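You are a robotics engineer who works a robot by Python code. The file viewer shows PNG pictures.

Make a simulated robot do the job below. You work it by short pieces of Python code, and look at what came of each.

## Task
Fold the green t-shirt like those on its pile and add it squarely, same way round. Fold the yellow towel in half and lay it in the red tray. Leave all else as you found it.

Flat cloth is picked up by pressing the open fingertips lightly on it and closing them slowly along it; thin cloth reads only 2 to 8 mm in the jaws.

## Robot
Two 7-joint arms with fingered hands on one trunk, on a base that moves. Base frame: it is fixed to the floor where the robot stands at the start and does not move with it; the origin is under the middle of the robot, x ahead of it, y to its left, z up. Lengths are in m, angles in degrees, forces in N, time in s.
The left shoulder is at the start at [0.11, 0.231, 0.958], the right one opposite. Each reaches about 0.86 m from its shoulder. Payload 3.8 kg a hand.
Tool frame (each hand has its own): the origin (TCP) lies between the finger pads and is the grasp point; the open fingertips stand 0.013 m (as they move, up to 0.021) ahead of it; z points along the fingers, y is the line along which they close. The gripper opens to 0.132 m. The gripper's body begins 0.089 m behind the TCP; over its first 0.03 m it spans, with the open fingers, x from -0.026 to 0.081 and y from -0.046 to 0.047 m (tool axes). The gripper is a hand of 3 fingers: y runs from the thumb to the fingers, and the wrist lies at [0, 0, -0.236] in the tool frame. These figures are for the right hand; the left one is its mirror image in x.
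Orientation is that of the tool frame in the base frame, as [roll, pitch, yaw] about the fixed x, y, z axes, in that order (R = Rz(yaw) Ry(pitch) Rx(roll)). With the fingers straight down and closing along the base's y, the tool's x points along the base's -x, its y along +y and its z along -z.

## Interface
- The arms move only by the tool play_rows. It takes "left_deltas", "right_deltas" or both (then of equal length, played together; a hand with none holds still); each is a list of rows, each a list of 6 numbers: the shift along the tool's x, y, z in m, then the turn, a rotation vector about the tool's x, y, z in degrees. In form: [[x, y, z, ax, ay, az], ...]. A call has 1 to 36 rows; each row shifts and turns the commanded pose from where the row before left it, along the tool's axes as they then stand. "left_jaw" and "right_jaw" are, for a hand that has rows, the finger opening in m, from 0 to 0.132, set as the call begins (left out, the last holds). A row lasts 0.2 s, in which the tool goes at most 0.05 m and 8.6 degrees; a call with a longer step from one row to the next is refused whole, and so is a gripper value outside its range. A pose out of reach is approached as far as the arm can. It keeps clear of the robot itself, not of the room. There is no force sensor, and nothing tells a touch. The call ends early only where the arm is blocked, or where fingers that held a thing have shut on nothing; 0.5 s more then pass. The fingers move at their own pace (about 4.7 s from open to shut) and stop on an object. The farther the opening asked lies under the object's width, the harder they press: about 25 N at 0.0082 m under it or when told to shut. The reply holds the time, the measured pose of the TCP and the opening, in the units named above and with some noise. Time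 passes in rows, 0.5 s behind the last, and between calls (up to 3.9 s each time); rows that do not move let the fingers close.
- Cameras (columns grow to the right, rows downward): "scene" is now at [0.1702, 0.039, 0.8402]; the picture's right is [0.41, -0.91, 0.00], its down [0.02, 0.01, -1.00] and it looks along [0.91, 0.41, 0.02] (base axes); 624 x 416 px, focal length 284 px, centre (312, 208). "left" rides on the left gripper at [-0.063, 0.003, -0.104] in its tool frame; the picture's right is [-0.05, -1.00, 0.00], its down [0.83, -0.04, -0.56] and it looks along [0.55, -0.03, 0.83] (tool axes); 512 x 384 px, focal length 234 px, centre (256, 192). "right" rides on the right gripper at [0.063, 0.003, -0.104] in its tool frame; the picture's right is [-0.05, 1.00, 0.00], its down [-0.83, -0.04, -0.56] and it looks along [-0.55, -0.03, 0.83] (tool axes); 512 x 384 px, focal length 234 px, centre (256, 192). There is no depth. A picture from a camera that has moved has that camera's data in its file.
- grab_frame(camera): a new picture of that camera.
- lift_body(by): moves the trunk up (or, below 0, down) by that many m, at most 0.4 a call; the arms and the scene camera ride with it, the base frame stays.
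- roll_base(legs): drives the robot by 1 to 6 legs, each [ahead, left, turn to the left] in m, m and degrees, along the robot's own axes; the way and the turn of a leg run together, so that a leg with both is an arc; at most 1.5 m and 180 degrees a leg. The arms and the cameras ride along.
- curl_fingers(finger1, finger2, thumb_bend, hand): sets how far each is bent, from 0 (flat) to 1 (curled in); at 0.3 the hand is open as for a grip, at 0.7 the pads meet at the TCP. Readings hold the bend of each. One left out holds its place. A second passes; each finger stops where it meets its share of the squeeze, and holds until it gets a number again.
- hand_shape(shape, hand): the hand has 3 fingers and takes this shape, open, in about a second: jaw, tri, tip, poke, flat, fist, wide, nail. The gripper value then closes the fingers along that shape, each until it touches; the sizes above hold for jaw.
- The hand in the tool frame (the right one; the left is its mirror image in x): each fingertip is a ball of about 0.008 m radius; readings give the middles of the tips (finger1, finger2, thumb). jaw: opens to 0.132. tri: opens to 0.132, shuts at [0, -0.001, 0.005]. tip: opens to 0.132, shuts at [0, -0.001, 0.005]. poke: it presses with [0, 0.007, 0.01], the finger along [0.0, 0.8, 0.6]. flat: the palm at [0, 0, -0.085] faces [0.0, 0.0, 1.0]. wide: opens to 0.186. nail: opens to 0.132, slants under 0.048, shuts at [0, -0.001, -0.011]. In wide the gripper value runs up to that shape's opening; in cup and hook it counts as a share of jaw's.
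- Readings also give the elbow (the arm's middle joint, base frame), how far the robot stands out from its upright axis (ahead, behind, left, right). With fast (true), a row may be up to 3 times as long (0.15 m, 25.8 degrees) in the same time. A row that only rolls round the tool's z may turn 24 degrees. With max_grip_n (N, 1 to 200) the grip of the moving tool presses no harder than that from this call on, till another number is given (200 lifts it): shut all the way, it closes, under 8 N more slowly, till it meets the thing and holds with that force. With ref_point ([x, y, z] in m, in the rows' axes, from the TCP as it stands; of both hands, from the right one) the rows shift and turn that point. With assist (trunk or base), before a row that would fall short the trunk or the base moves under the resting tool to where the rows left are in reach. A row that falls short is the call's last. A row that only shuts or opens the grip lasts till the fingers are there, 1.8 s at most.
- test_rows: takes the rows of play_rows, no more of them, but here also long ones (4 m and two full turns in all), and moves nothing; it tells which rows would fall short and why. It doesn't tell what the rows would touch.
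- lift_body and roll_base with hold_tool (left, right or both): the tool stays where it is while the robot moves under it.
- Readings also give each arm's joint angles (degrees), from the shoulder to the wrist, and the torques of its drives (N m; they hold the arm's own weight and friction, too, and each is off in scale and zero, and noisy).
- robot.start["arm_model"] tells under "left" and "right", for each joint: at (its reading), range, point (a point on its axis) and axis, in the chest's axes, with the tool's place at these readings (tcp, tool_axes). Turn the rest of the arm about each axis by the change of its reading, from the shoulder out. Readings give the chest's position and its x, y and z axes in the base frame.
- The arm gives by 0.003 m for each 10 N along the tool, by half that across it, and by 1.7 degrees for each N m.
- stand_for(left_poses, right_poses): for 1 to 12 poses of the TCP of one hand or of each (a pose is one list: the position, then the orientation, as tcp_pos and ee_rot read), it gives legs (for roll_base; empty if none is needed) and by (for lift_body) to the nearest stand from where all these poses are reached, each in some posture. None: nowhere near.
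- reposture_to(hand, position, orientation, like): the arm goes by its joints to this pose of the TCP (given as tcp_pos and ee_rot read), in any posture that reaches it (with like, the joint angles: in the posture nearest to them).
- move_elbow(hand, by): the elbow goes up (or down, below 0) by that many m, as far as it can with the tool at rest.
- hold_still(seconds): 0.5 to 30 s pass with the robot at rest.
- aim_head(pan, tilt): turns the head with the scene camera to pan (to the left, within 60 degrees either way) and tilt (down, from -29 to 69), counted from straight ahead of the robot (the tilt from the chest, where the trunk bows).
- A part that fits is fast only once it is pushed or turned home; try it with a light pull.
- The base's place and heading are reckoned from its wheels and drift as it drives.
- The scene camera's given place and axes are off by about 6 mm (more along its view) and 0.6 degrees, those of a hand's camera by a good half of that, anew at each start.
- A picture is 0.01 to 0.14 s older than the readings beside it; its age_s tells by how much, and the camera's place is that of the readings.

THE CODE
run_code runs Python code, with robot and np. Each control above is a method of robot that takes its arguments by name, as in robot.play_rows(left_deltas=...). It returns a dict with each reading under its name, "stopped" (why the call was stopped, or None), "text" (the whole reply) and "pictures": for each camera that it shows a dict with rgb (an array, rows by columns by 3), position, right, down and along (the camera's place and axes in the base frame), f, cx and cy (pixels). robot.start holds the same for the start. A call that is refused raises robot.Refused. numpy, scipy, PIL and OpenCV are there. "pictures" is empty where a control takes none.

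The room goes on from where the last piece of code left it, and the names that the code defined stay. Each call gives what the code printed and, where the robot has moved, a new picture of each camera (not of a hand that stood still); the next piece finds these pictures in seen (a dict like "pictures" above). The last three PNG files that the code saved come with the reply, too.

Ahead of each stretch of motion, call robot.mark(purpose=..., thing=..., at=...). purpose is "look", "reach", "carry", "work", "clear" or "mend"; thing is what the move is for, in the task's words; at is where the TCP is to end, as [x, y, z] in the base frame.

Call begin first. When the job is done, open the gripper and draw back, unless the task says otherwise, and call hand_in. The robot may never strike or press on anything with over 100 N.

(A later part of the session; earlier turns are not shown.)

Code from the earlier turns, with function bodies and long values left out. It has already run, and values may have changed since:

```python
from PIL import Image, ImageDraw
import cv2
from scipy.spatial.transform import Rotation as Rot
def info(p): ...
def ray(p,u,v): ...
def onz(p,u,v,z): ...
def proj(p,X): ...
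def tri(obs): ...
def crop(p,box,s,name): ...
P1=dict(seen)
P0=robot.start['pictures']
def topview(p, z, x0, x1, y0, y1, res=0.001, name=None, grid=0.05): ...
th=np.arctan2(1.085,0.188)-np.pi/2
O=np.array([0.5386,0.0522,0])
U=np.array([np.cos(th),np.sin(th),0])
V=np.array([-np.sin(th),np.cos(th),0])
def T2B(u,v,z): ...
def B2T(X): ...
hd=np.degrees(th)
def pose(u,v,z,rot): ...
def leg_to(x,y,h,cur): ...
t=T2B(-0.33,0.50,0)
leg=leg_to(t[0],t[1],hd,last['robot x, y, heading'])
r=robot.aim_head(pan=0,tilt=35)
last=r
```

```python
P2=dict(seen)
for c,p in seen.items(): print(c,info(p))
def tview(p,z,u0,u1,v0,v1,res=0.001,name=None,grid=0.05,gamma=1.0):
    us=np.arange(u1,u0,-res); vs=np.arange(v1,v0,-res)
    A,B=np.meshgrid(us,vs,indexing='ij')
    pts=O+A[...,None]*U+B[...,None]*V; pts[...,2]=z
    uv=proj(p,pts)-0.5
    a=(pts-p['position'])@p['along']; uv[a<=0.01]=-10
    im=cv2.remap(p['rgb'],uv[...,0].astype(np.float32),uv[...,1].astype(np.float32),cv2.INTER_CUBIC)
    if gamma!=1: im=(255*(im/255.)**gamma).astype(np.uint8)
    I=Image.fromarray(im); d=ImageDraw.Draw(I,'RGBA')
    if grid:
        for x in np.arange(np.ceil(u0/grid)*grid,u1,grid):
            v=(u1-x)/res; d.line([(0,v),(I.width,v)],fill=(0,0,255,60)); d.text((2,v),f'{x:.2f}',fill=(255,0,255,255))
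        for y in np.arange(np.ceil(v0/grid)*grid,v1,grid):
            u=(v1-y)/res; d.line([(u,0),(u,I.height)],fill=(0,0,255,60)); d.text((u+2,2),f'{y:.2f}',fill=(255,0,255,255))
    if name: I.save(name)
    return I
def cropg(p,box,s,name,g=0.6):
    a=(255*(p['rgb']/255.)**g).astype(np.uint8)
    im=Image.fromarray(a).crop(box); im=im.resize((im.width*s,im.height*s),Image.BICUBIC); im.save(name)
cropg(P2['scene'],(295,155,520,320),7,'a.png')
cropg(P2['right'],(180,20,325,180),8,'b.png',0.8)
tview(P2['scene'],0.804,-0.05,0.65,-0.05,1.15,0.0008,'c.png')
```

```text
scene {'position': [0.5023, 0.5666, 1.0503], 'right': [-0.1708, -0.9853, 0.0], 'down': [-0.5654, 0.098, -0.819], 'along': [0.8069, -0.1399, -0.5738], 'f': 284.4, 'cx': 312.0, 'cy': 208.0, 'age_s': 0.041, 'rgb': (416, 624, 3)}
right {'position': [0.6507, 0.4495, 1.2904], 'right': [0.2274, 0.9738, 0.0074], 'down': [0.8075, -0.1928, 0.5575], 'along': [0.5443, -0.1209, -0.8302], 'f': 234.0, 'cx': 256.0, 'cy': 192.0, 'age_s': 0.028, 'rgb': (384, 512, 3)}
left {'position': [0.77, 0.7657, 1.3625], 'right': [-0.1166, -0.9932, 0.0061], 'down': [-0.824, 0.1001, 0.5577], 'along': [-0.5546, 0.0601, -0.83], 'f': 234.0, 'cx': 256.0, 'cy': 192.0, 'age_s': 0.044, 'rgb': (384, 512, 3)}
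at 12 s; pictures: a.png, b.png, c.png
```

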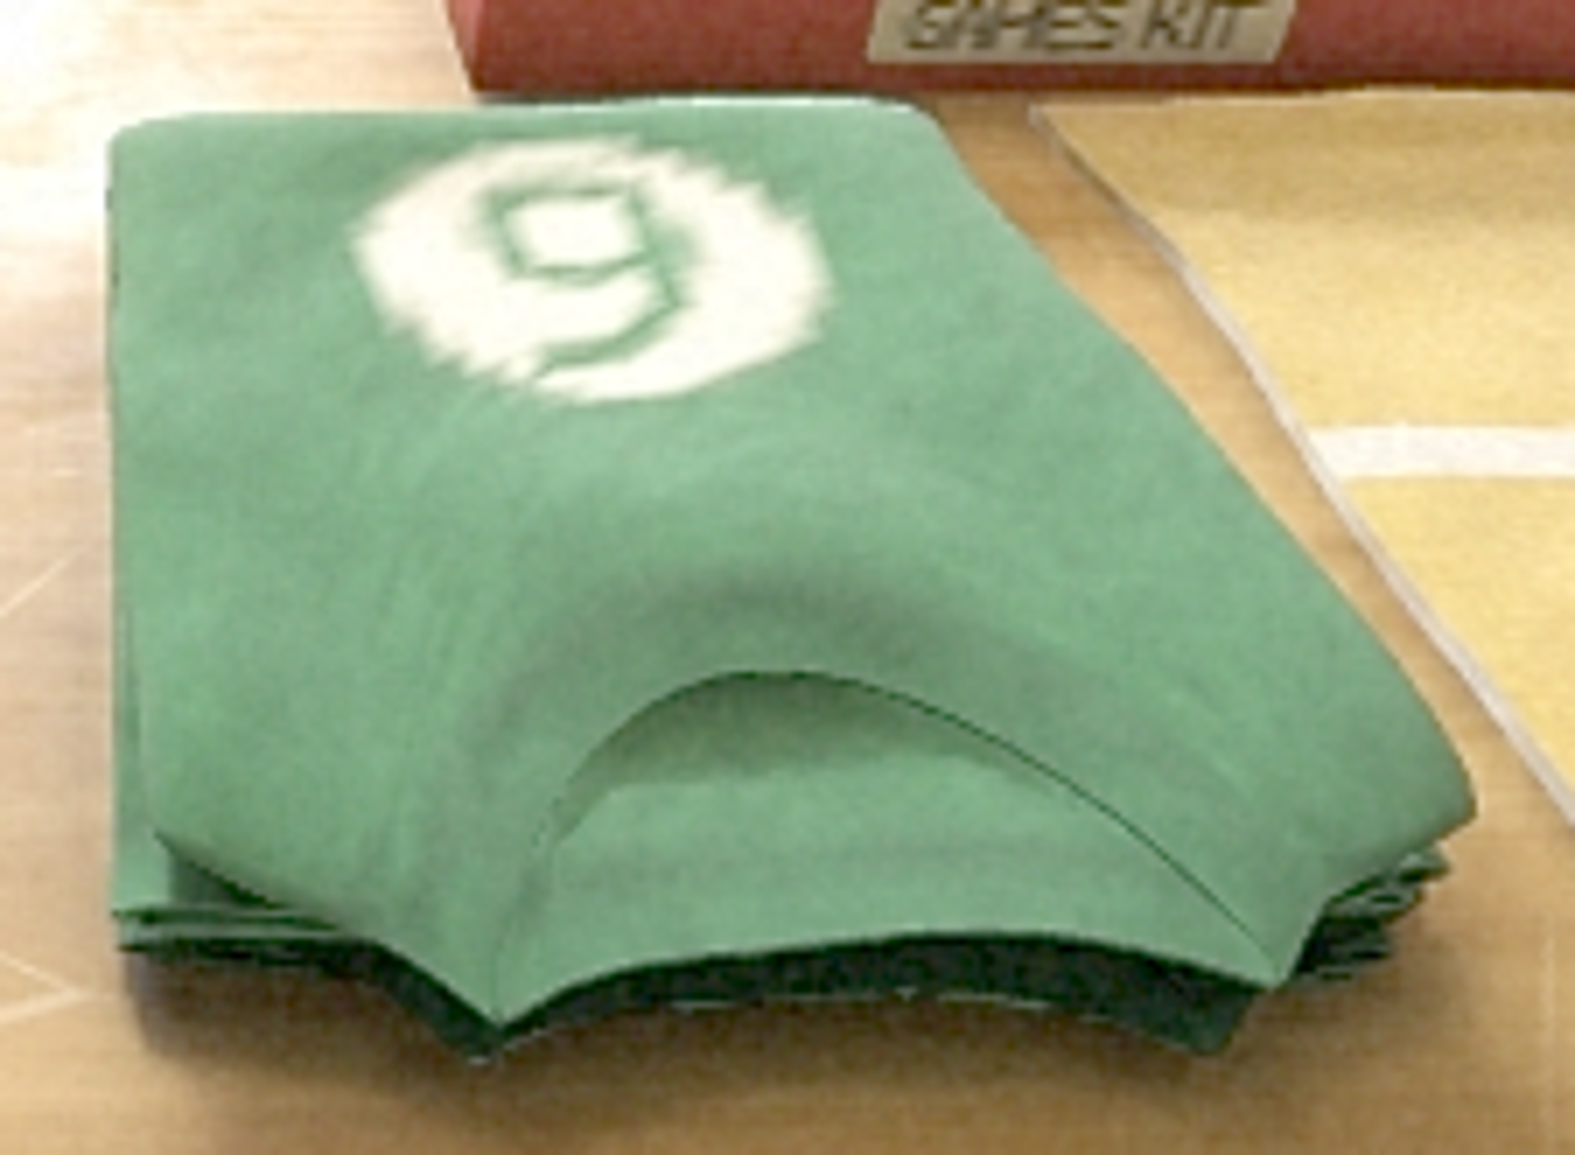

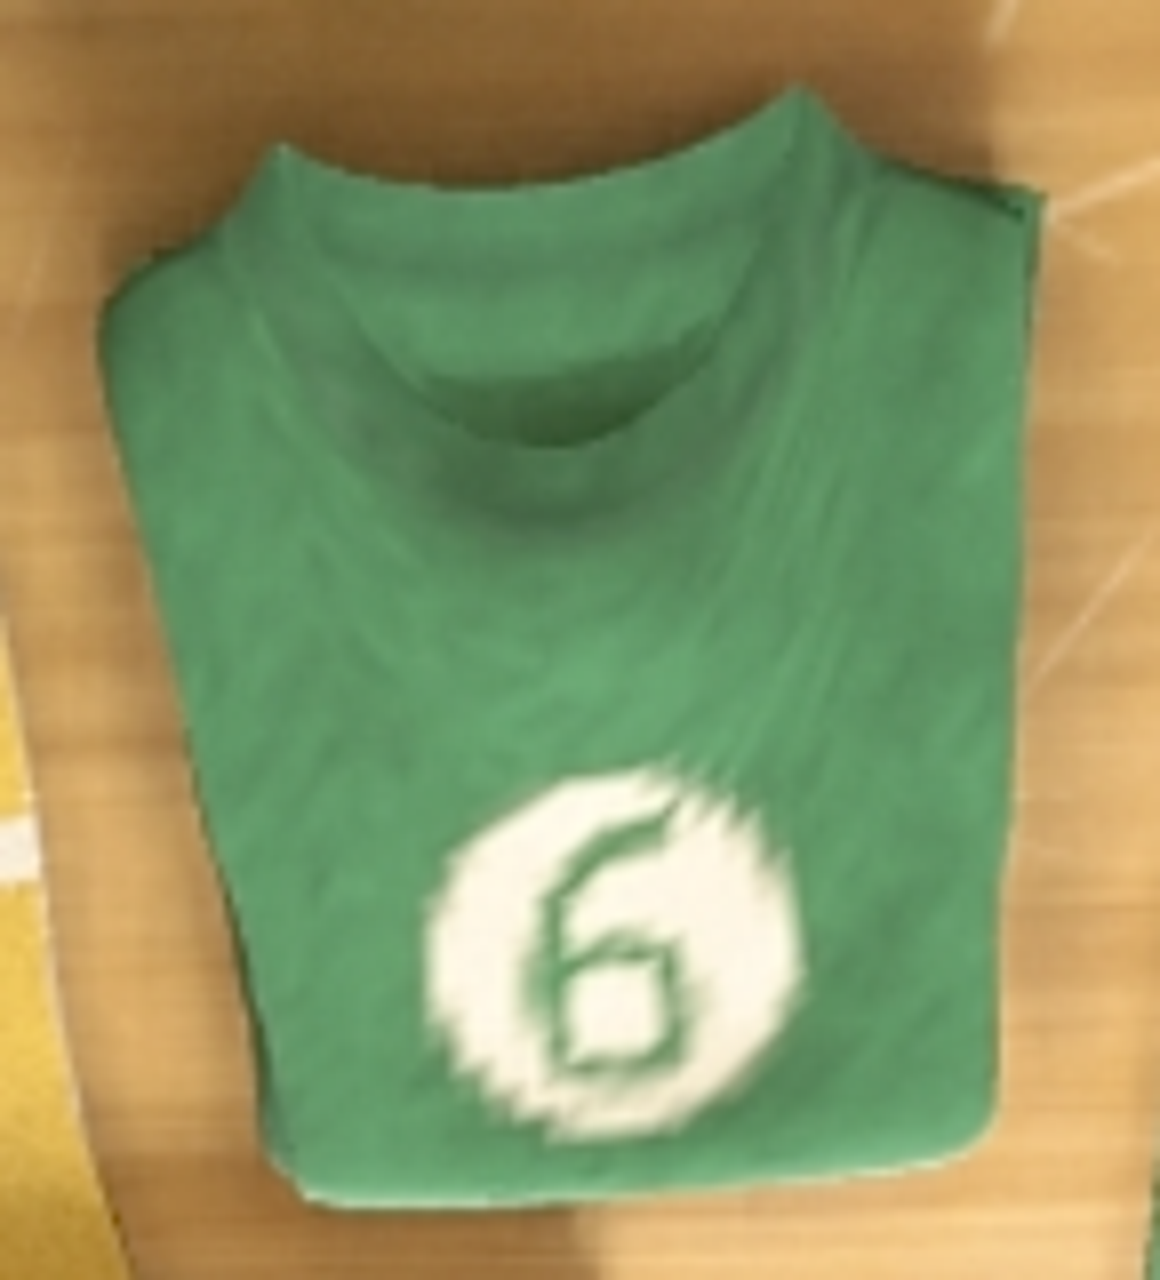

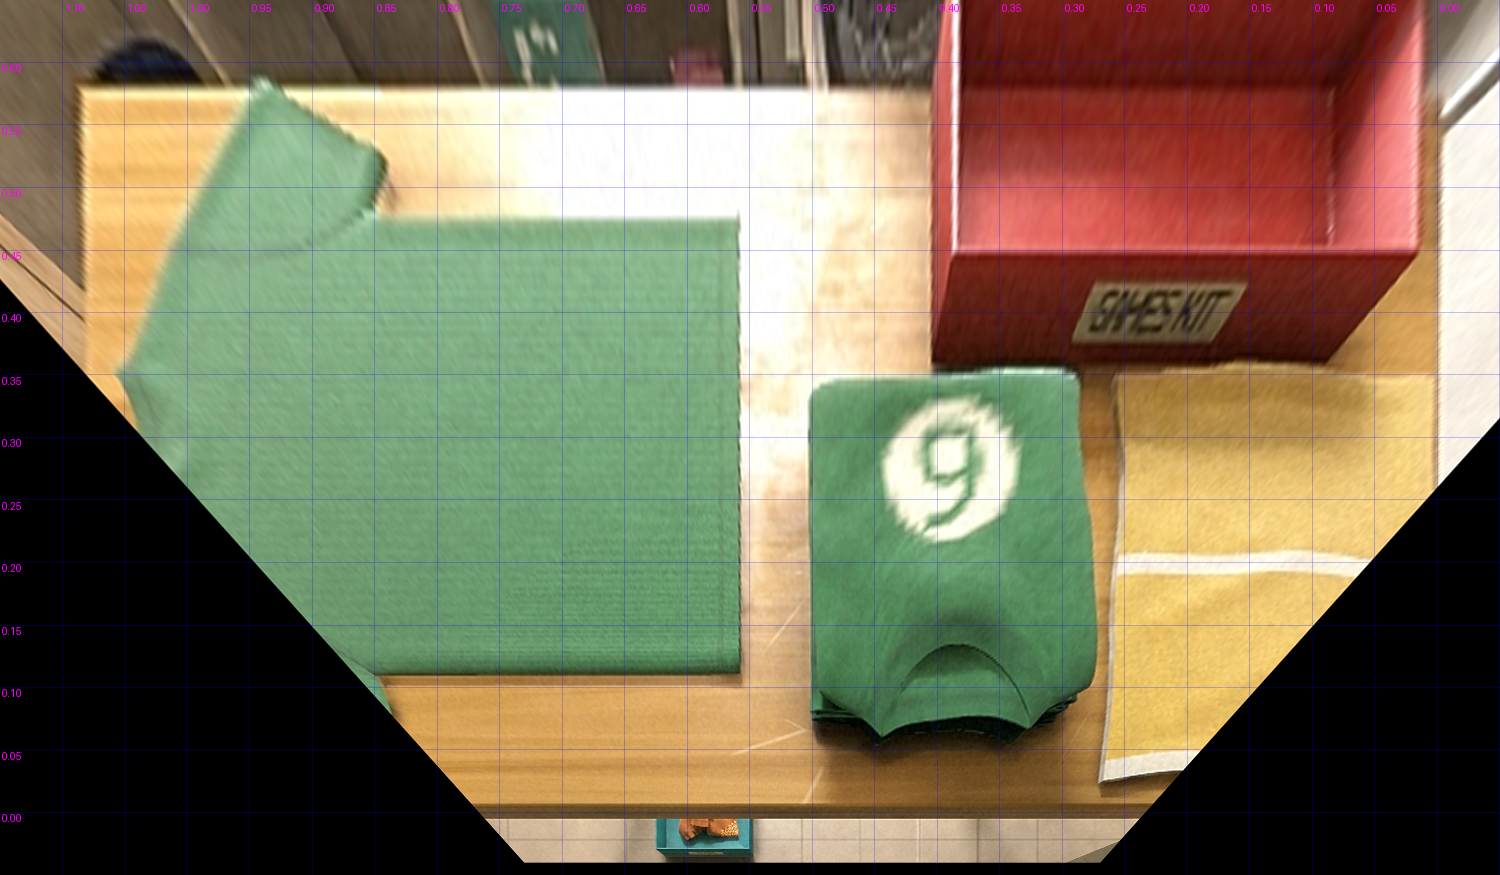

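```python
def tr(*obs):
    X,e=tri(obs); return B2T(X),e
S,R_,L_=P2['scene'],P2['right'],P2['left']
print('collarL',tr((S,295+497/7,155+1025/7),(R_,180+800/8,20+85/8)))
print('collarR',tr((S,295+1275/7,155+992/7),(R_,180+280/8,20+143/8)))
print('neck',tr((S,295+780/7,155+672/7),(R_,180+550/8,20+448/8)))
print('six',tr((S,295+575/7,155+232/7),(R_,180+615/8,20+1010/8)))
print('hem near',tr((S,264,264),(R_,337,73),(L_,347,37)))
print('hem far',tr((S,286,144),(R_,318,222)))
print('tray rim',tr((S,365,149),(R_,259,191)), tr((S,351,114),(R_,261,258)))
tview(R_,0.804,-0.05,0.65,-0.05,1.15,0.0008,'a.png')
tview(R_,0.838,0.0,0.4,0.2,0.6,0.0005,'b.png')
tview(L_,0.804,-0.05,0.25,0.2,1.15,0.0008,'c.png')
```

```text
collarL (array([0.0392, 0.4523, 0.8331]), [array([-0.7, -0.2]), array([-0.4, -0.1])])
collarR (array([0.0436, 0.3477, 0.8331]), [array([1.1, 0.4]), array([0.5, 0.4])])
neck (array([0.1022, 0.398 , 0.8351]), [array([0.3, 0.1]), array([0.1, 0.1])])
six (array([0.2344, 0.4049, 0.8349]), [array([0.2, 0.1]), array([0.1, 0. ])])
hem near (array([0.1113, 0.5588, 0.8065]), [array([-1.8, -0.5]), array([-1.4,  0.7]), array([-0.3,  0.7])])
hem far (array([0.4797, 0.5593, 0.8026]), [array([-0.2, -0.1]), array([-0.2, -0. ])])
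tray rim (array([0.3356, 0.4064, 0.8518]), [array([1.7, 0.4]), array([1.2, 0.3])]) (array([0.5754, 0.4014, 0.8392]), [array([1.7, 0.4]), array([1.4, 0.3])])
at 12 s; pictures: a.png, b.png, c.png
```

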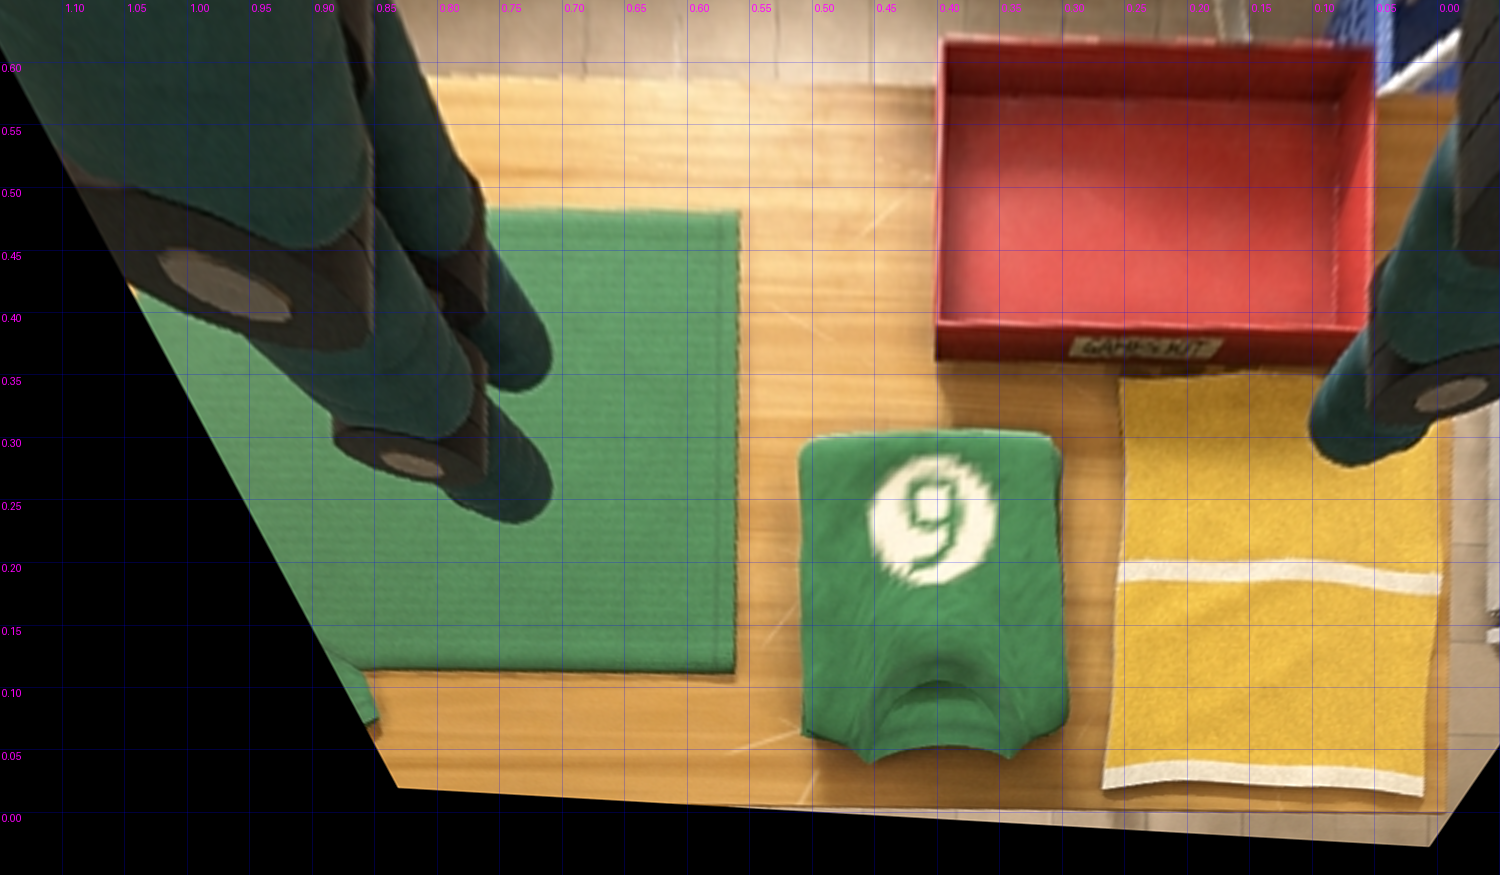

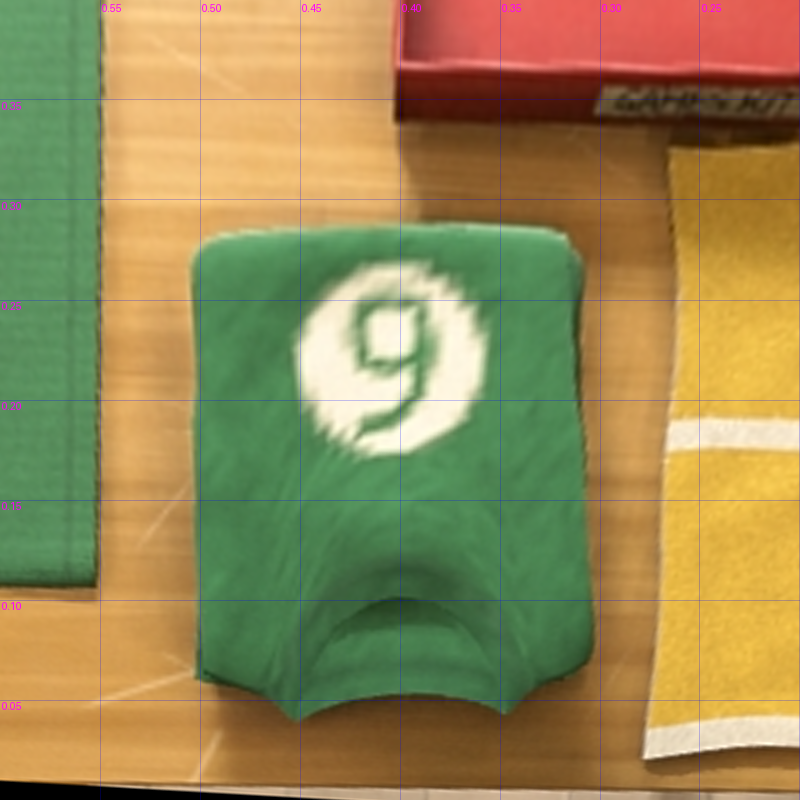

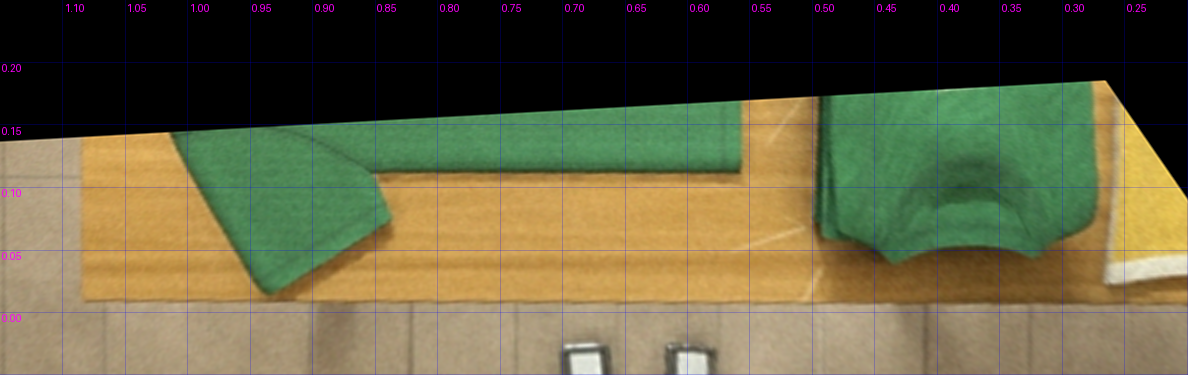

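```python
from scipy.optimize import least_squares
AM=robot.start['arm_model']
def fk(side,q,full=False):
    m=AM[side]; R=np.eye(3); t=np.zeros(3); pts=[]
    for i in range(7):
        a=np.array(m['axis'][i]); a=a/np.linalg.norm(a); p=np.array(m['point'][i])
        pts.append(R@p+t)
        Ri=Rot.from_rotvec(a*np.radians(q[i]-m['at'][i])).as_matrix()
        t=R@(p-Ri@p)+t; R=R@Ri
    P=R@np.array(m['tcp'])+t; Rt=R@np.array(m['tool_axes']).T
    return (P,Rt,pts) if full else (P,Rt)
def chest(r): return np.array(r['chest position']),np.array(r['chest axes']).T
for sd in('left','right'):
    c,C=chest(last); P,Rt=fk(sd,last[sd+'_joint angles'])
    print(c+C@P,last[sd+'_tcp_pos'],Rot.from_matrix(C@Rt).as_euler('xyz',degrees=True),last[sd+'_ee_rot'])
RT=np.stack([U,V,[0,0,1]],1)
def TR(yaw,pitch_v=0,roll_u=0):
    # tool orientation in base frame: fingers down, yaw in table axes, then leaned about table v and u
    return RT@Rot.from_euler('y',pitch_v,degrees=True).as_matrix()@Rot.from_euler('x',roll_u,degrees=True).as_matrix()@Rot.from_euler('xyz',[180,0,yaw],degrees=True).as_matrix()
def chest_at(u,v,h,dz):
    f=-dz/0.238; pitch=8.4+(36.1-8.4)*f; x=-0.009+0.0796*f
    Rz=RT@Rot.from_euler('z',h,degrees=True).as_matrix()
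    return T2B(u,v,0)+Rz@np.array([x,0,1.1796+dz]), Rz@Rot.from_euler('y',pitch,degrees=True).as_matrix()
def ik(side,P,Rm,ch,q0,w=0.0003):
    c,C=ch; Pc=C.T@(P-c); Rc=C.T@Rm; rg=np.array(AM[side]['range']); q0=np.clip(q0,rg[:,0]+.1,rg[:,1]-.1)
    def f(q):
        p,Rr=fk(side,q); return np.r_[(p-Pc),0.2*Rot.from_matrix(Rr@Rc.T).as_rotvec(),w*np.radians(q-q0)]
    s=least_squares(f,q0,bounds=(rg[:,0],rg[:,1]),x_scale=50)
    return s.x,np.linalg.norm(s.fun[:6])
ql=np.array(last['left_joint angles']); qr=np.array(last['right_joint angles'])
for (ru,dz) in [(-0.27,-0.08),(-0.24,-0.04)]:
    ch=chest_at(ru,0.75,0,dz); print(ru,dz)
    for sd,q,pts in (('left',ql,[(0.05,0.91,0.82),(0.2,0.91,0.96),(0.35,0.91,0.83)]),('right',qr,[(0.13,0.585,0.82),(0.2,0.585,0.88),(0.27,0.585,0.83)])):
        for p in pts:
            q,e=ik(sd,T2B(*p),TR(-90),ch,q); print(sd,p,np.round(q),round(e,4))
for (ru,h,dz) in [(-0.16,0,-0.1),(-0.16,-8,-0.1),(-0.13,-8,-0.04)]:
    ch=chest_at(ru,0.75,h,dz); print(ru,h,dz)
    for sd,q,pts in (('left',ql,[(0.54,0.91,0.82),(0.25,0.91,0.83)]),('right',qr,[(0.46,0.585,0.82),(0.32,0.585,0.83)])):
        for p in pts:
            q,e=ik(sd,T2B(*p),TR(-90),ch,q); print(sd,p,np.round(q),round(e,4))
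```

```text
[0.7076 0.7717 1.2603] [0.7075, 0.7721, 1.2599] [-179.5827   -0.0758  170.4163] [-179.6, -0.2, 170.4]
[0.7124 0.4376 1.1873] [0.7126, 0.4379, 1.1877] [179.613    0.2021 169.9201] [179.6, 0.2, 169.9]
-0.27 -0.08
left (0.05, 0.91, 0.82) [ 83.  66. -70. 139. -99.  86.  91.] 0.0
left (0.2, 0.91, 0.96) [ 99.  62. -61. 105. -82. 100.  67.] 0.0
left (0.35, 0.91, 0.83) [ 96.  41. -70.  61. -94.  87.  40.] 0.0
right (0.13, 0.585, 0.82) [  82.   63.  -65.  123.   82.  -88. -103.] 0.0
right (0.2, 0.585, 0.88) [  90.   60.  -62.  108.   89.  -94. -113.] 0.0
right (0.27, 0.585, 0.83) [  89.   52.  -66.   89.   84.  -90. -125.] 0.0
-0.24 -0.04
left (0.05, 0.91, 0.82) [  69.   61.  -69.  139. -109.   88.   92.] 0.0
left (0.2, 0.91, 0.96) [ 87.  59. -57. 111. -87.  99.  70.] 0.0
left (0.35, 0.91, 0.83) [ 85.  40. -67.  65. -99.  86.  42.] 0.0
right (0.13, 0.585, 0.82) [  77.   62.  -73.  124.   77.  -82. -100.] 0.0
right (0.2, 0.585, 0.88) [  84.   60.  -69.  111.   86.  -87. -111.] 0.0
right (0.27, 0.585, 0.83) [  83.   52.  -71.   92.   83.  -83. -123.] 0.0
-0.16 0 -0.1
left (0.54, 0.91, 0.82) [108.  21. -86.  11. -78.  84.  12.] 0.0079
left (0.25, 0.91, 0.83) [105.  68. -85. 123. -88.  77.  78.] 0.0
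right (0.46, 0.585, 0.82) [  97.   44.  -68.   65.   85.  -90. -139.] 0.0
right (0.32, 0.585, 0.83) [  91.   61.  -65.  107.   87.  -90. -114.] 0.0
-0.16 -8 -0.1
left (0.54, 0.91, 0.82) [104.  43. -84.  41. -80.  83.  27.] 0.0
left (0.25, 0.91, 0.83) [101.  79. -83. 130. -89.  76.  81.] 0.0
right (0.46, 0.585, 0.82) [ 103.   29.  -70.   49.   85.  -89. -147.] 0.0
right (0.32, 0.585, 0.83) [  96.   49.  -68.   98.   86.  -90. -119.] 0.0
-0.13 -8 -0.04
left (0.54, 0.91, 0.82) [ 92.  40. -86.  42. -80.  76.  28.] 0.0
left (0.25, 0.91, 0.83) [  85.   73.  -85.  130. -100.   73.   85.] 0.0
right (0.46, 0.585, 0.82) [  91.   26.  -73.   50.   84.  -82. -146.] 0.0
right (0.32, 0.585, 0.83) [  85.   46.  -73.   98.   81.  -84. -118.] 0.0
at 12 s; pictures: none, as the robot has not moved
```

```python
t=T2B(-0.265,0.75,0)
leg=leg_to(t[0],t[1],hd,last['robot x, y, heading']); leg[2]=0.0; print(leg)
robot.mark(purpose="reach", thing="green t-shirt, near sleeve and hem", at=list(T2B(0.135,0.585,0.90)))
r=robot.roll_base(legs=[leg]); print(r['stopped'],r['robot x, y, heading'])
r=robot.lift_body(by=-0.06); last=r; print(r['text'])
```

```text
[0.06270946115970717, 0.2472499735611936, 0.0]
None [0.4061, 0.8359, -9.7]
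time_s: 16.7
left_tcp_pos: [0.8099, 1.008, 1.2019]
left_ee_rot: [-179.7, 0.0, 170.4]
left_finger_gap: 0.1319
left_shape: jaw
left_bend: [0.3, 0.3, 0.3]
left_fingertips: [[-0.0115, 0.0742, 0.0057], [0.0123, 0.0747, 0.0051], [0.0004, -0.0754, 0.0041]]
left_joint angles: [139.5, 82.8, -69.0, 105.7, -50.8, 115.5, -25.0]
left_joint torques: [9.81, -1.32, 4.42, -2.28, -0.16, -0.09, 0.02]
left_elbow: [0.7189, 1.2541, 1.2919]
right_tcp_pos: [0.8154, 0.6733, 1.1299]
right_ee_rot: [179.4, 0.2, 169.9]
right_finger_gap: 0.1319
right_shape: jaw
right_bend: [0.3, 0.3, 0.3]
right_fingertips: [[0.0127, 0.0736, 0.0045], [-0.0119, 0.0746, 0.0051], [0.0004, -0.0755, 0.0042]]
right_joint angles: [119.5, 52.5, -50.8, 98.8, 111.0, -115.3, -8.7]
right_joint torques: [12.65, 3.69, 5.14, -1.42, 0.01, 0.12, -0.12]
right_elbow: [0.704, 0.4309, 1.226]
trunk travel left (down, up): [-0.416, 0.065]
robot x, y, heading: [0.4062, 0.8362, -9.7]
stands out: [0.47, 0.28, 0.53, 0.42]
chest position: [0.4349, 0.8314, 1.1172]
chest axes: [[0.9159, -0.1585, -0.3689], [0.1706, 0.9853, 0.0], [0.3635, -0.0629, 0.9295]]
head pan, tilt: [0.0, 35.0]
at 17 s; pictures: scene, right, left
```

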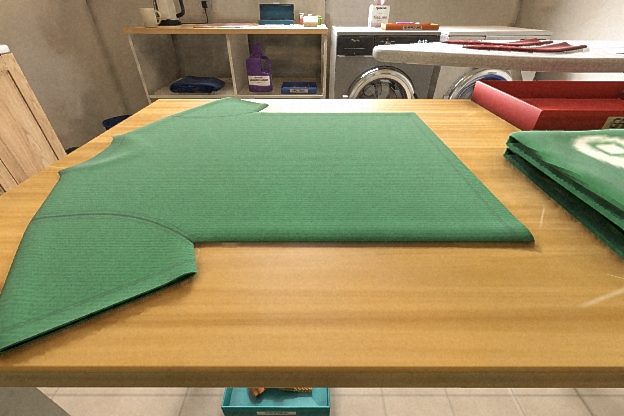

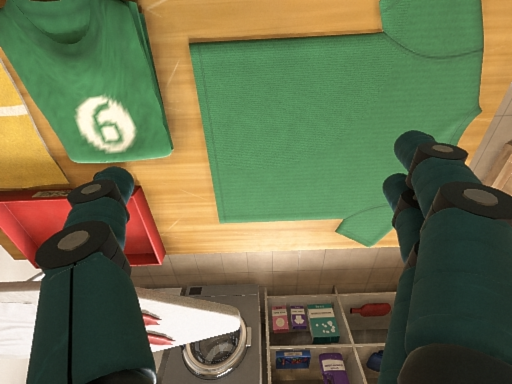

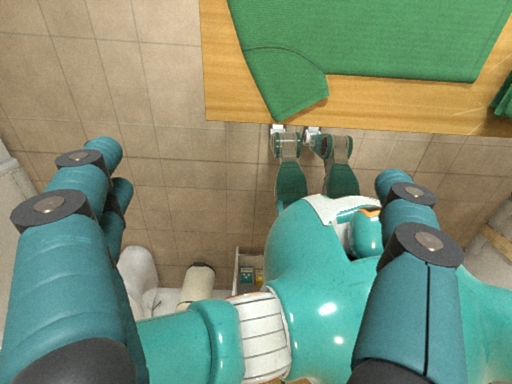

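```python
P3=dict(seen)
for c,p in seen.items(): print(c,info(p))
def chest_at(u,v,h,dz):
    pitch=np.interp(-dz,[0,0.062,0.238],[8.4,21.6,36.1]); x=np.interp(-dz,[0,0.062,0.238],[-0.009,0.029,0.0706])
    Rz=RT@Rot.from_euler('z',h,degrees=True).as_matrix()
    return T2B(u,v,0)+Rz@np.array([x,0,1.1796+dz]), Rz@Rot.from_euler('y',pitch,degrees=True).as_matrix()
S,R_,L_=P3['scene'],P3['right'],P3['left']
print('hem near',tr((S,535,241),(R_,189,43),(L_,473,82)))
print('hem far',tr((S,415,112.5),(R_,219,222)))
print('armpit',tr((S,193,242),(R_,384,32),(L_,326,74)))
print('underarm',tr((S,196,272),(L_,329,95)))
print('far tip',tr((S,230,97),(R_,371,246)))
tview(R_,0.806,-0.05,0.65,0.3,1.15,0.0008,'a.png')
tview(S,0.806,-0.05,0.65,0.3,1.15,0.0008,'b.png')
cropg(S,(480,110,624,270),8,'c.png',0.7)
```

```text
scene {'position': [0.599, 0.8032, 0.9652], 'right': [-0.1701, -0.9854, 0.0], 'down': [-0.5651, 0.0976, -0.8192], 'along': [0.8073, -0.1394, -0.5735], 'f': 284.4, 'cx': 312.0, 'cy': 208.0, 'age_s': 0.034, 'rgb': (416, 624, 3)}
right {'position': [0.7536, 0.6845, 1.2326], 'right': [0.2263, 0.974, 0.0105], 'down': [0.807, -0.1935, 0.558], 'along': [0.5455, -0.1178, -0.8297], 'f': 234.0, 'cx': 256.0, 'cy': 192.0, 'age_s': 0.021, 'rgb': (384, 512, 3)}
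left {'position': [0.8721, 1.0017, 1.3047], 'right': [-0.1151, -0.9933, 0.0048], 'down': [-0.826, 0.0984, 0.555], 'along': [-0.5517, 0.0599, -0.8319], 'f': 234.0, 'cx': 256.0, 'cy': 192.0, 'age_s': 0.038, 'rgb': (384, 512, 3)}
hem near (array([0.1124, 0.5606, 0.8041]), [array([1.2, 0.3]), array([0.6, 2.6]), array([-1.2,  1.6])])
hem far (array([0.4727, 0.5555, 0.8053]), [array([0.7, 0.1]), array([0.5, 0.2])])
armpit (array([0.1124, 0.8536, 0.8053]), [array([-3.2, -1.9]), array([-3. ,  0.7]), array([-0.8,  0.5])])
underarm (array([0.0765, 0.8371, 0.805 ]), [array([-1. ,  0.6]), array([ 0.4, -0.2])])
far tip (array([0.5741, 0.9318, 0.8102]), [array([-1.7, -0.7]), array([-1.6, -0.2])])
at 17 s; pictures: a.png, b.png, c.png
```

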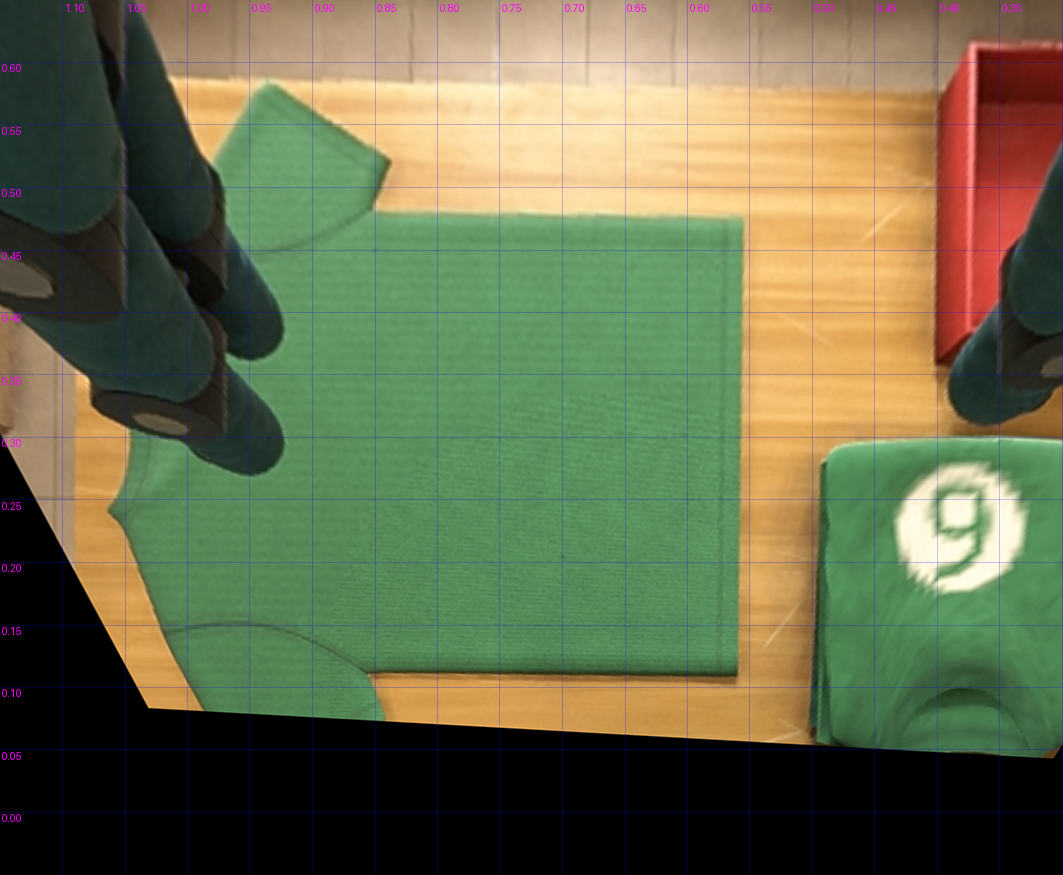

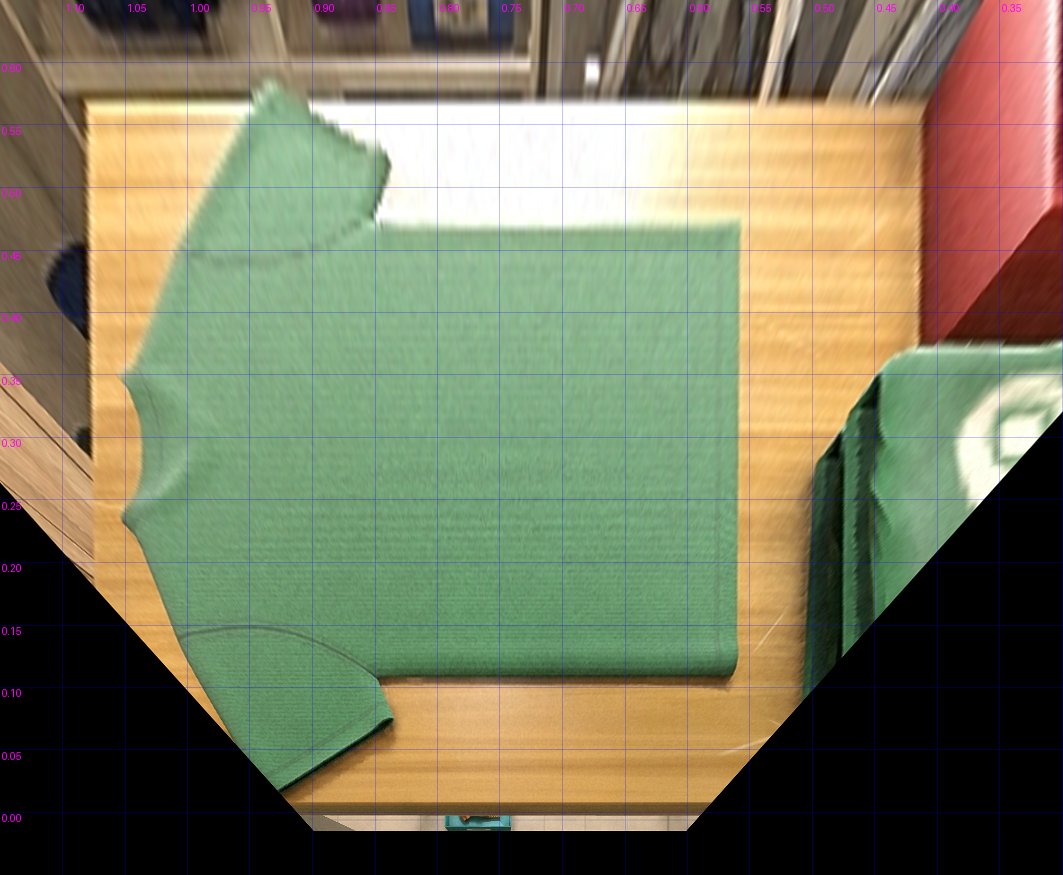

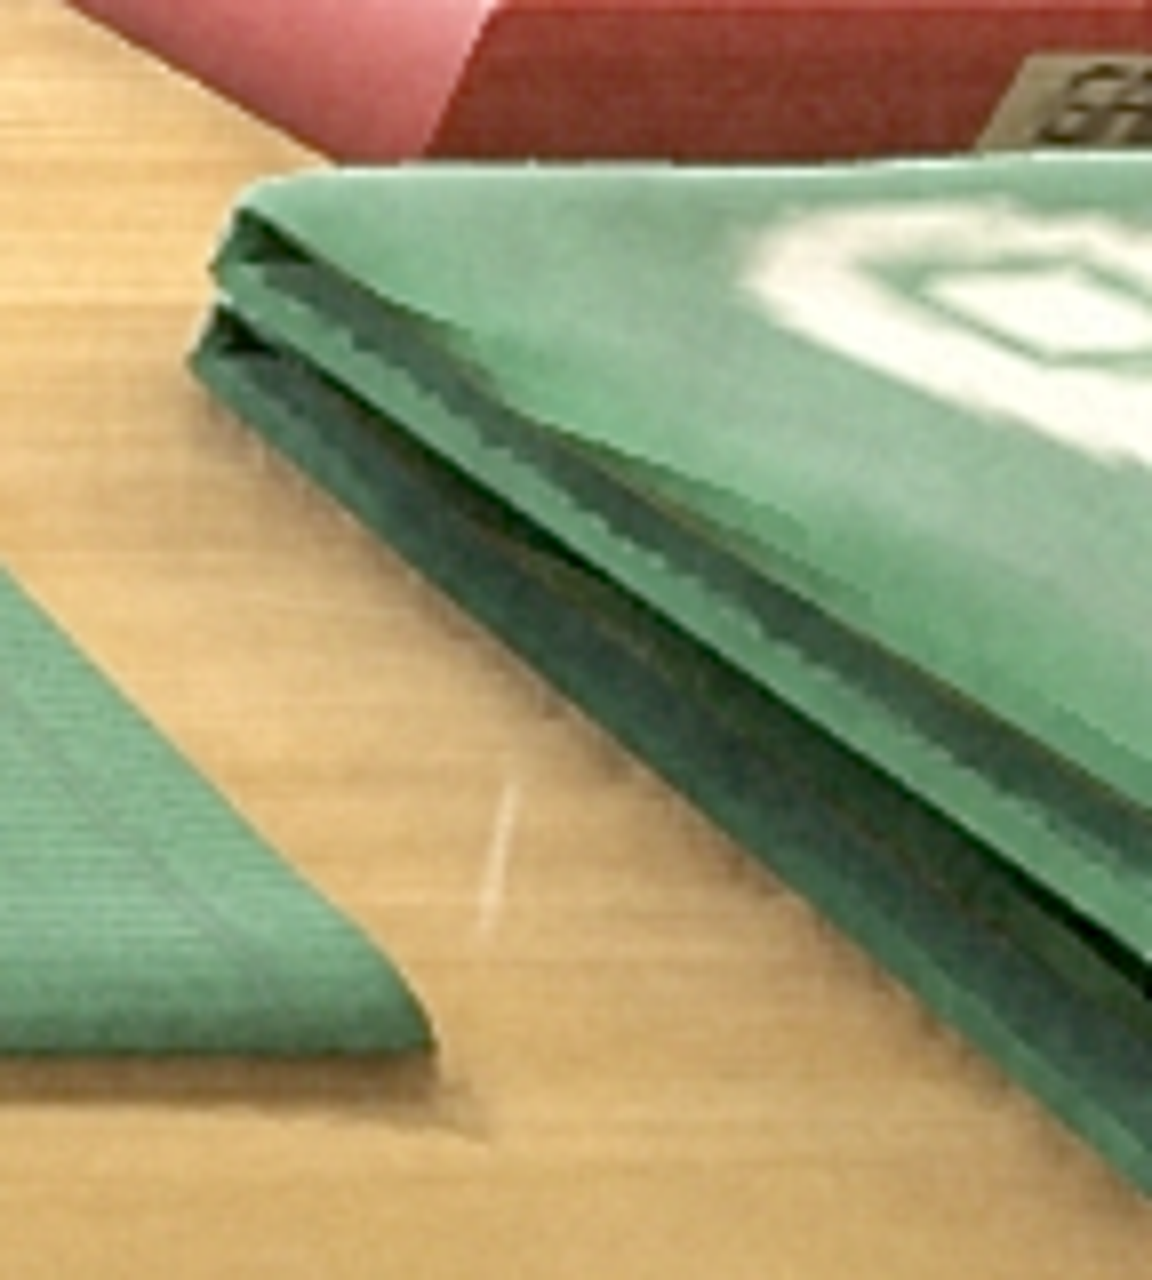

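```python
from scipy.spatial.transform import Slerp
from scipy.interpolate import PchipInterpolator, CubicSpline
cmd={}
def meas(r,sd): return np.array(r[sd+'_tcp_pos']),Rot.from_euler('xyz',r[sd+'_ee_rot'],degrees=True).as_matrix()
def sync(r=None,sides=('left','right')):
    r=r or last
    for sd in sides: cmd[sd]=meas(r,sd)
def rows_of(sd,poses):
    P,Rm=cmd[sd]; out=[]
    for p,Rn in poses:
        out.append([float(x) for x in np.r_[Rm.T@(p-P),np.degrees(Rot.from_matrix(Rm.T@Rn).as_rotvec())]]); P,Rm=p,Rn
    return out
def ease(n,a=0.25):
    t=(np.arange(1,n+1))/n
    if a<=0: return t
    vmax=1/(1-a); return np.where(t<a,vmax*t*t/(2*a),np.where(t>1-a,1-vmax*(1-t)**2/(2*a),vmax*(t-a/2)))
def path(sd,wps,n,Rend=None,a=0.25,ts=None,rt=(0,1)):
    # wps in table coords; smooth curve from the commanded pose
    P0_,R0=cmd[sd]; pts=np.array([B2T(P0_)]+[np.array(w,float) for w in wps])
    if ts is None:
        d=np.r_[0,np.cumsum(np.linalg.norm(np.diff(pts,axis=0),axis=1)+1e-6)]; ts=d/d[-1]
    s=ease(n,a); f=PchipInterpolator(ts,pts); Q=f(s)
    if Rend is None: Rs=[R0]*n
    else: Rs=Slerp([0,1],Rot.from_matrix([R0,Rend]))(np.clip((s-rt[0])/(rt[1]-rt[0]),0,1)).as_matrix()
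    return [(T2B(*q),Rr) for q,Rr in zip(Q,Rs)]
def show(r):
    print('t',r['time_s'],'stopped',r['stopped'],'base',r['robot x, y, heading'],'chest',r['chest position'])
    for sd in('left','right'):
        P,Rm=meas(r,sd); e=np.degrees(Rot.from_matrix(RT.T@Rm@cmd[sd][1].T@RT).as_rotvec())
        print(sd,'T',B2T(P),'err mm',np.round(1000*(B2T(P)-B2T(cmd[sd][0])),1),'rot err',np.round(e,1),'gap',r[sd+'_finger_gap'],'tips',r[sd+'_fingertips'],'\n   q',r[sd+'_joint angles'],'tq',r[sd+'_joint torques'])
def play(L=None,Rr=None,lj=None,rj=None,test=False,quiet=False,**kw):
    global last
    a=dict(kw)
    if L is not None: a['left_deltas']=rows_of('left',L)
    if Rr is not None: a['right_deltas']=rows_of('right',Rr)
    if test: 
        t=robot.test_rows(**a); print(t['text']); return t
    if lj is not None: a['left_jaw']=lj
    if rj is not None: a['right_jaw']=rj
    r=robot.play_rows(**a); last=r
    if L is not None: cmd['left']=L[-1]
    if Rr is not None: cmd['right']=Rr[-1]
    if not quiet or r['stopped']: show(r)
    if r['stopped']: print(r['text'])
    return r
sync()
L=path('left',[(0.07,0.95,1.0),(0.051,0.92,0.86)],17,TR(-90),rt=(0,0.9))
Rr=path('right',[(0.15,0.61,0.97),(0.133,0.59,0.86)],17,TR(-90),rt=(0,0.9))
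t=play(L,Rr,test=True)
```

```text
every row is in reach
left fingertips at the last pose, as now bent (base frame): [[0.675, 0.973, 0.853], [0.671, 0.95, 0.853], [0.82, 0.936, 0.854]]
right fingertips at the last pose, as now bent (base frame): [[0.697, 0.61, 0.853], [0.701, 0.634, 0.853], [0.845, 0.597, 0.854]]
at 17 s; pictures: scene
```

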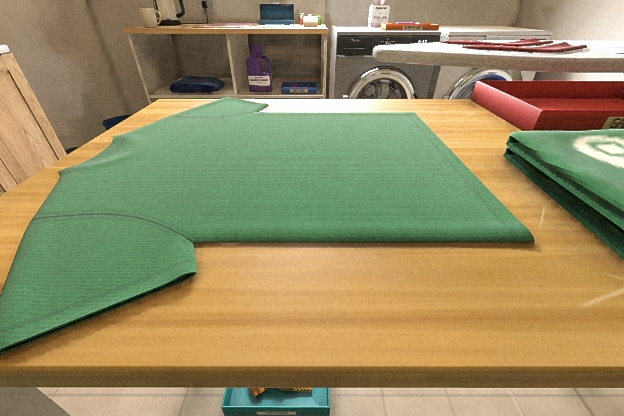

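```python
robot.mark(purpose="reach", thing="green t-shirt, near sleeve and hem", at=list(T2B(0.133,0.59,0.825)))
r=play(L,Rr,0.045,0.045)
```

```text
t 20.4 stopped None base [0.4062, 0.8362, -9.7] chest [0.4347, 0.8317, 1.1197]
left T [0.0512 0.9193 0.8582] err mm [ 0.2 -0.7 -1.8] rot err [0.1 0.  0. ] gap 0.0447 tips [[-0.0127, 0.0309, 0.0049], [0.0115, 0.0295, 0.0059], [0.0001, -0.0315, 0.0042]] 
   q [112.2, 72.5, -95.9, 143.4, -94.3, 70.6, 94.5] tq [10.78, 3.14, 4.52, 0.74, -0.09, 0.0, 0.08]
right T [0.1337 0.5894 0.8578] err mm [ 0.7 -0.6 -2.2] rot err [-0.2 -0.1  0.2] gap 0.0449 tips [[0.0124, 0.0302, 0.0047], [-0.0118, 0.0299, 0.0053], [0.0001, -0.032, 0.0041]] 
   q [91.1, 66.3, -69.0, 126.2, 85.9, -86.5, -99.8] tq [11.18, 5.39, 5.79, 0.5, 0.09, -0.03, -0.05]
at 20 s; pictures: scene, right, left
```

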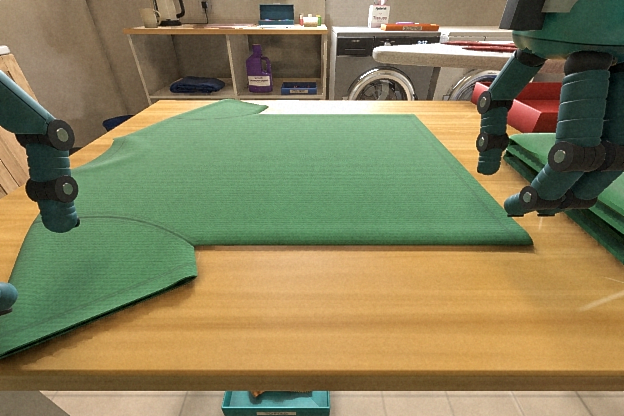

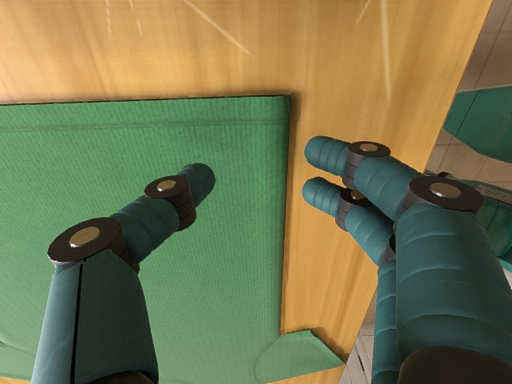

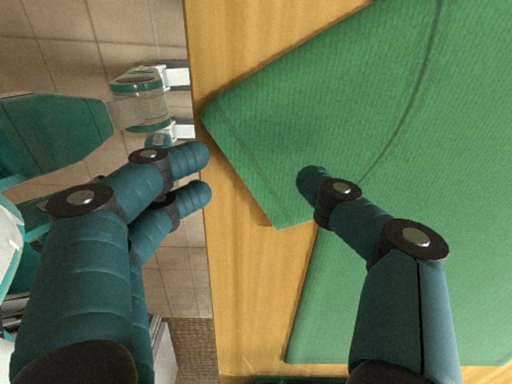

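```python
P4=dict(seen)
S,R_,L_=P4['scene'],P4['right'],P4['left']
crop(R_,(230,70,380,220),6,'a.png'); crop(L_,(170,70,340,240),6,'b.png')
print('hem near',tr((R_,292,94),(L_,285,363),(P3['right'],189,43)))
print('hem near',tr((R_,292,94),(S,533,245)))
print('underarm',tr((R_,310,329),(L_,277,229)))
print('tip',tr((R_,345,363),(L_,200,116)))
for z in (0.802,0.806): print(z,B2T(onz(R_,292,94,z)),B2T(onz(L_,200,116,z)),B2T(onz(L_,277,229,z)),B2T(onz(L_,192,116,z)))
for sd,p in(('left',L_),('right',R_)):
    P,Rm=meas(last,sd); print(proj(p,P+np.array(last[sd+'_fingertips'])@Rm.T))
```

```text
hem near (array([0.1114, 0.5582, 0.803 ]), [array([-2.1,  3.9]), array([-2.4, -0.5]), array([-1. ,  1.9])])
hem near (array([0.1122, 0.5583, 0.8016]), [array([-3.5,  3.6]), array([3.9, 1.9])])
underarm (array([0.0751, 0.842 , 0.8069]), [array([ 1.4, -0.2]), array([ 2.1, -0.2])])
tip (array([0.0158, 0.9388, 0.8104]), [array([1.3, 0.2]), array([ 2.9, -0.6])])
0.802 [0.11   0.5561 0.802 ] [0.0121 0.936  0.802 ] [0.0741 0.8373 0.802 ] [0.0067 0.9357 0.802 ]
0.806 [0.1106 0.5554 0.806 ] [0.0129 0.9371 0.806 ] [0.0734 0.8409 0.806 ] [0.0077 0.9368 0.806 ]
[[196.7757 153.9074]
 [203.477  193.0875]
 [316.0538 182.1033]]
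[[316.0173 157.6928]
 [311.3825 196.3568]
 [198.1698 184.4246]]
at 20 s; pictures: a.png, b.png
```

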